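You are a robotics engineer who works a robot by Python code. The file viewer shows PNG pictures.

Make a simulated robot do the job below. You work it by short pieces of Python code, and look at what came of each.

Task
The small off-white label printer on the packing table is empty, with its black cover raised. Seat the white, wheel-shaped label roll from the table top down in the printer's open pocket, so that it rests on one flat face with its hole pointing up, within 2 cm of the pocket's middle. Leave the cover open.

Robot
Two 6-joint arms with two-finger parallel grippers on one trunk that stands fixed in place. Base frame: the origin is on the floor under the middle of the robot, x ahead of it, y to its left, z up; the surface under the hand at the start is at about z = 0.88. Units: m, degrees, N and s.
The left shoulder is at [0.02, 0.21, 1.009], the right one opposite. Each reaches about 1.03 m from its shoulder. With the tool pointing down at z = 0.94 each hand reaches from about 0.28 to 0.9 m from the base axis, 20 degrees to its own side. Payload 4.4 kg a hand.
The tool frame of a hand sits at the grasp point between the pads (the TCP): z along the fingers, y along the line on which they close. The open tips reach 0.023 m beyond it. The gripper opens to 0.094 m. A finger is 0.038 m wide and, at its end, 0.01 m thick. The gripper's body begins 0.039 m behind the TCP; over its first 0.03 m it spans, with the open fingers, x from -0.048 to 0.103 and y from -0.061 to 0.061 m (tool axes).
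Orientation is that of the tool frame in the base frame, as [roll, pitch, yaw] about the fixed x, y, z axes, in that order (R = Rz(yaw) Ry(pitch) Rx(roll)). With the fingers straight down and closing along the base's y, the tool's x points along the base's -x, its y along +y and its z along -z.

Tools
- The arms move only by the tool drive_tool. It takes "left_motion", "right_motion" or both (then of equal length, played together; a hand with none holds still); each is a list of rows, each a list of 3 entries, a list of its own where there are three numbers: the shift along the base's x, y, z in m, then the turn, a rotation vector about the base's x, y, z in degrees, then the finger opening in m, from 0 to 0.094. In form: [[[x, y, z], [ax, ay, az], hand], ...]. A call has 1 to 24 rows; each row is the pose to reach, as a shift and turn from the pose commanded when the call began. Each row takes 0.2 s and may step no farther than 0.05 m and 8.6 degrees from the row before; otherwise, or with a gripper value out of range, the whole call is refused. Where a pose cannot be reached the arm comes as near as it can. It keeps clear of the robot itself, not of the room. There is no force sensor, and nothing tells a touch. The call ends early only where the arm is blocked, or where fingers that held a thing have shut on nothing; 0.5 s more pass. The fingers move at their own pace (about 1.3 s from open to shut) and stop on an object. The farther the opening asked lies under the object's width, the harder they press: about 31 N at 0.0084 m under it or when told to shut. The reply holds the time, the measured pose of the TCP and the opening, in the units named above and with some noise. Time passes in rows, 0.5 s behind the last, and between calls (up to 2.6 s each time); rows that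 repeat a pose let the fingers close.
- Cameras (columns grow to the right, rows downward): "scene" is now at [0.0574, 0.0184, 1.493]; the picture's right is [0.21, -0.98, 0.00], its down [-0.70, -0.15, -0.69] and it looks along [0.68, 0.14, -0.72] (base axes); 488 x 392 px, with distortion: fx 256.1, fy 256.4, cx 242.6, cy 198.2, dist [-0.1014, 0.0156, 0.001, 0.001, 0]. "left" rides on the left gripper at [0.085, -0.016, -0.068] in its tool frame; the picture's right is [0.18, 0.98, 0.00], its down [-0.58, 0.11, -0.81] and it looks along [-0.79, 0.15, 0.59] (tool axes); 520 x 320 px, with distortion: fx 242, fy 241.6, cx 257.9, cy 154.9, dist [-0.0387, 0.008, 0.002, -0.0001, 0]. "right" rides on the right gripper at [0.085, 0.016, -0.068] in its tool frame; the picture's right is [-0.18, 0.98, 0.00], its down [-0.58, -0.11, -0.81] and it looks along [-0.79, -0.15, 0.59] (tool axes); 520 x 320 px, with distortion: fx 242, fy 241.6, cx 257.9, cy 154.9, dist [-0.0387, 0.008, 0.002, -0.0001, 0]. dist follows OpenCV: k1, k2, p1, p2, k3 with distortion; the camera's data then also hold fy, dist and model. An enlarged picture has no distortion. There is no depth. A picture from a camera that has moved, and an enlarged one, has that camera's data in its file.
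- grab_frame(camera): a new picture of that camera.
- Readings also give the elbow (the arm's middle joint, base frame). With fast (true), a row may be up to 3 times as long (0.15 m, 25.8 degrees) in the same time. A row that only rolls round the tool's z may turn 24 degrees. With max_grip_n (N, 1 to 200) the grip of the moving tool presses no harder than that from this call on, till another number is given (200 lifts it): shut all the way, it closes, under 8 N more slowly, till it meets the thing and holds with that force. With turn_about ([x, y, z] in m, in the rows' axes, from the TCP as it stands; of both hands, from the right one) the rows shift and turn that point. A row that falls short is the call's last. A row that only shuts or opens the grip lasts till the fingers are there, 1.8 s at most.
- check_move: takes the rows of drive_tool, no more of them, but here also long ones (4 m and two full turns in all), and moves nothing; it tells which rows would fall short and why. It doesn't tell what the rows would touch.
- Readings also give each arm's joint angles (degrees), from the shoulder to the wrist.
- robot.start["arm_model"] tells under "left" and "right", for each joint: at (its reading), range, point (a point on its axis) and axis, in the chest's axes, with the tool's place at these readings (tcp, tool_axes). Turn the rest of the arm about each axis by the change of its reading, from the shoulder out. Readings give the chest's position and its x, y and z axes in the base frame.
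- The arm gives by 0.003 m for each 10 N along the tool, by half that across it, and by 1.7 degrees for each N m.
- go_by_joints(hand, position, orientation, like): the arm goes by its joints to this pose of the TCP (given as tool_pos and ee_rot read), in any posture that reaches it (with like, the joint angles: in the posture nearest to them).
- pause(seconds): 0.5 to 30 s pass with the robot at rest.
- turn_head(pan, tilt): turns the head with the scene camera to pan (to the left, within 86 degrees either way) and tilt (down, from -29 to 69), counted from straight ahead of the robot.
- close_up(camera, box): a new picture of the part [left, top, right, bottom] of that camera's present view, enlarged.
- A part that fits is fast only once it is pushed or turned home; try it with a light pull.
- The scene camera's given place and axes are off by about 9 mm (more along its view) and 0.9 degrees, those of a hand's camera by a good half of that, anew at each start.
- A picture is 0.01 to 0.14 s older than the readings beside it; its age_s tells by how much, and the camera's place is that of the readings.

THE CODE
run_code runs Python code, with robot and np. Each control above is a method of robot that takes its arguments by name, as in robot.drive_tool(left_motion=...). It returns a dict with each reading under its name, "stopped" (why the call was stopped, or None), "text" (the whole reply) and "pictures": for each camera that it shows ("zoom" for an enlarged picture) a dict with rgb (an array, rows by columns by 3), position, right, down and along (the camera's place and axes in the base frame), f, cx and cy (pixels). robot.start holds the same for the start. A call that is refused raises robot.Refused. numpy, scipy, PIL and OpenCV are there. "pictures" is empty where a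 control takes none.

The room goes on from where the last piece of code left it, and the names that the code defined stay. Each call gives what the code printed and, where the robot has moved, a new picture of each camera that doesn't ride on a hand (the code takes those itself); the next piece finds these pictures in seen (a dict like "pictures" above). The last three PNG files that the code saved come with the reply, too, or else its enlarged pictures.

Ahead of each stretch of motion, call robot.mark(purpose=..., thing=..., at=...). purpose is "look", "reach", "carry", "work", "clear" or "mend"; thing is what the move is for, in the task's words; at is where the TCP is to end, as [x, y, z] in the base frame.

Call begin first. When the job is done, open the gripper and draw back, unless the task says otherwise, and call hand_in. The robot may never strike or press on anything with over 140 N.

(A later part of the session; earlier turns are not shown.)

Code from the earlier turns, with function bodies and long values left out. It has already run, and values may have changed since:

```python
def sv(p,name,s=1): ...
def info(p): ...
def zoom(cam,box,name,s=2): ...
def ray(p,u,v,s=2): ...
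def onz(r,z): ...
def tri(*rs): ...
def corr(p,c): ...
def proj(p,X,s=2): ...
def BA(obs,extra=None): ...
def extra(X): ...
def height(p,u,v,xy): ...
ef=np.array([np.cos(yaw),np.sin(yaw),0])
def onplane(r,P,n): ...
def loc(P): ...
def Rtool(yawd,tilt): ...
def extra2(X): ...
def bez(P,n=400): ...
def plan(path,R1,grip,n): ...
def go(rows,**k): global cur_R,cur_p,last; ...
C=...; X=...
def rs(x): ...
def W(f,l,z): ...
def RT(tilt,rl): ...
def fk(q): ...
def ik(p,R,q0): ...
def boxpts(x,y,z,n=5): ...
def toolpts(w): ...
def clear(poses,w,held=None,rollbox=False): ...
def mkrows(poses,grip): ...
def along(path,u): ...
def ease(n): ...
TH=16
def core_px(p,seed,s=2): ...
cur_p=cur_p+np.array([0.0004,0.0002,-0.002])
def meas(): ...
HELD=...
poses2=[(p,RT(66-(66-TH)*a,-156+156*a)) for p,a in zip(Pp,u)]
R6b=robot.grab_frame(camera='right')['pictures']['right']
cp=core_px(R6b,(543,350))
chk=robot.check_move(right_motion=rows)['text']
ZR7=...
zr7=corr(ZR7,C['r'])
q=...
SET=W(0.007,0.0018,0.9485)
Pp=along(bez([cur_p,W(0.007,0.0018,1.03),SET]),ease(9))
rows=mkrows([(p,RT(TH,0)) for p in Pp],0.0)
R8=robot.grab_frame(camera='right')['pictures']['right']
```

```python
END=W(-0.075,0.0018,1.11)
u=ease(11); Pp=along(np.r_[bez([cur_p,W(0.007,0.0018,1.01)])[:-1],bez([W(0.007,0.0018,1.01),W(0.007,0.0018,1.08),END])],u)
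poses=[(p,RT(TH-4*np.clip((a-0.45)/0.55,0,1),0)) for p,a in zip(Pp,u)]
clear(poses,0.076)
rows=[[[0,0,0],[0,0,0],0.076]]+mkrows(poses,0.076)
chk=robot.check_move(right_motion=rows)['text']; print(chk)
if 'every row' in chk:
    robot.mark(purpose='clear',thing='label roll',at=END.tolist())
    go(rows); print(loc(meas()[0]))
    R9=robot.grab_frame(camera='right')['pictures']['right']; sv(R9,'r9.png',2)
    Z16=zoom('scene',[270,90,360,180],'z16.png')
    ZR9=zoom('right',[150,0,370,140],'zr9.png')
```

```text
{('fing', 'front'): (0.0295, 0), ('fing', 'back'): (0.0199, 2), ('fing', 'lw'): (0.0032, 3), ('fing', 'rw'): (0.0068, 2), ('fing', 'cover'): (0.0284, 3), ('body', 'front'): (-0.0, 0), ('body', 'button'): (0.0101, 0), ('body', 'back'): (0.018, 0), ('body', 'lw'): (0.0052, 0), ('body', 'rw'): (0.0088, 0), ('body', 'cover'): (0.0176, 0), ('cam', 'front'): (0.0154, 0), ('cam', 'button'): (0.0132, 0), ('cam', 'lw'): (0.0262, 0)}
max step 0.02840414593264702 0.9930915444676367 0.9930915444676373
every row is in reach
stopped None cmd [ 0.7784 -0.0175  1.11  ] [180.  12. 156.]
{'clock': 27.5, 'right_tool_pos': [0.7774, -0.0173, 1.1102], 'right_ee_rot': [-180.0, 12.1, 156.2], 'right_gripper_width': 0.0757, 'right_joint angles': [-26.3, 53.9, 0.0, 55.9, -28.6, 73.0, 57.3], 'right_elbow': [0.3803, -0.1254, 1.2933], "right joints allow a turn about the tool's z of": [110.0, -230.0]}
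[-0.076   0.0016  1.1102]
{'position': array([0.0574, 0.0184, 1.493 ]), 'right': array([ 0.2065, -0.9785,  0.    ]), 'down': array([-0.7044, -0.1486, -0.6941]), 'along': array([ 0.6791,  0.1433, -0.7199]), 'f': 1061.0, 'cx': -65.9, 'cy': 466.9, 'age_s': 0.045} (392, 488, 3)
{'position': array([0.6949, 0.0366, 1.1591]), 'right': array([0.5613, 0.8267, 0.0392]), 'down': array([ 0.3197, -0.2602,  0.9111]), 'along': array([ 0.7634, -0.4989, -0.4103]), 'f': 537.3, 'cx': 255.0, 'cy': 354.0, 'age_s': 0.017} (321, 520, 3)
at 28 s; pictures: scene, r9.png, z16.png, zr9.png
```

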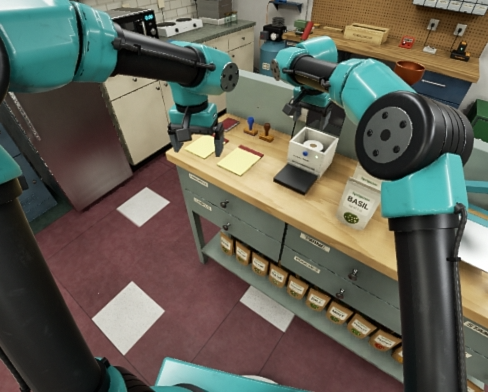

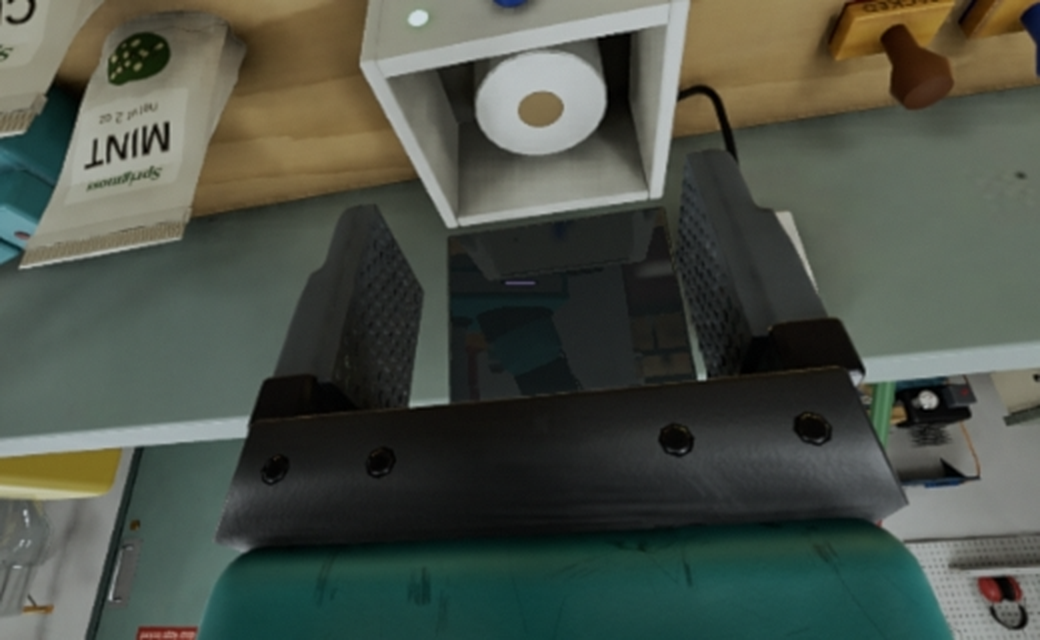

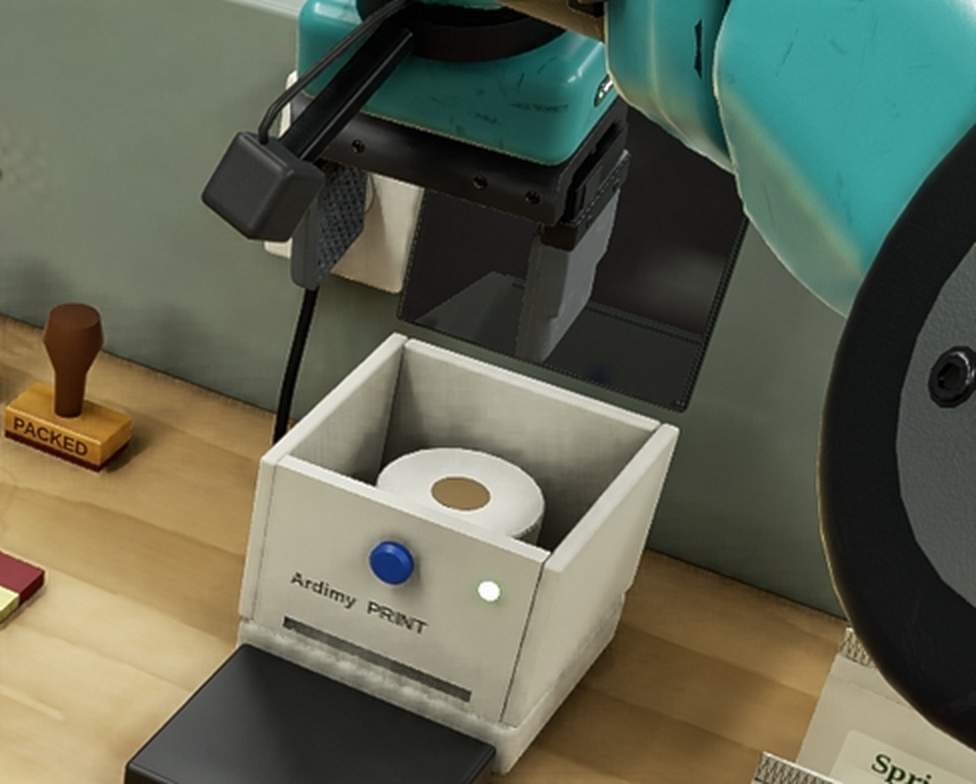

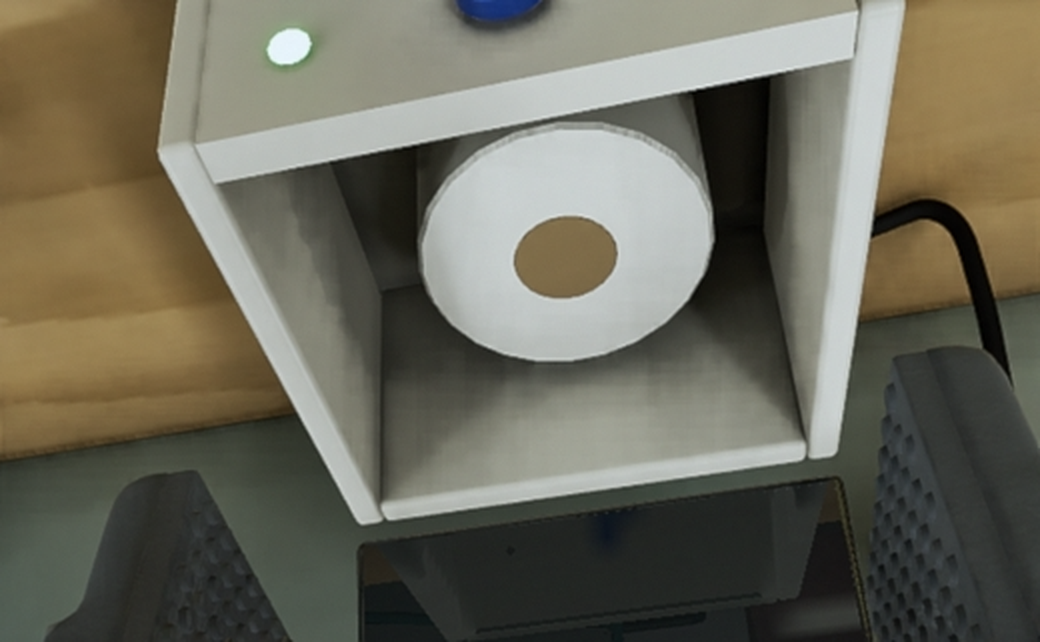

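```python
zr9=corr(ZR9,C['r']); z16=corr(Z16,C['s'])
mid=np.mean([onz(ray(zr9,*uv),0.9875) for uv in [(217,183),(853,58),(803,442),(383,503)]],0)
c=onz(ray(zr9,566,258),0.959); print('hand cam',loc(c),loc(mid),np.linalg.norm((c-mid)[:2]))
print('scene',loc(onz(ray(z16,460,493),0.959)))
print('radii',[round(float(np.linalg.norm(onz(ray(zr9,*uv),0.959)-c)),4) for uv in [(419,255),(714,230),(555,362),(575,122)]])
```

```text
hand cam [0.005  0.0027 0.959 ] [-0.0013  0.0003  0.9875] 0.006698091574744399
scene [0.0055 0.0018 0.959 ]
radii [0.0345, 0.0346, 0.0343, 0.035]
at 28 s; pictures: none, as the robot has not moved
```

Request:
hand_in()

```text
Handed in.
```

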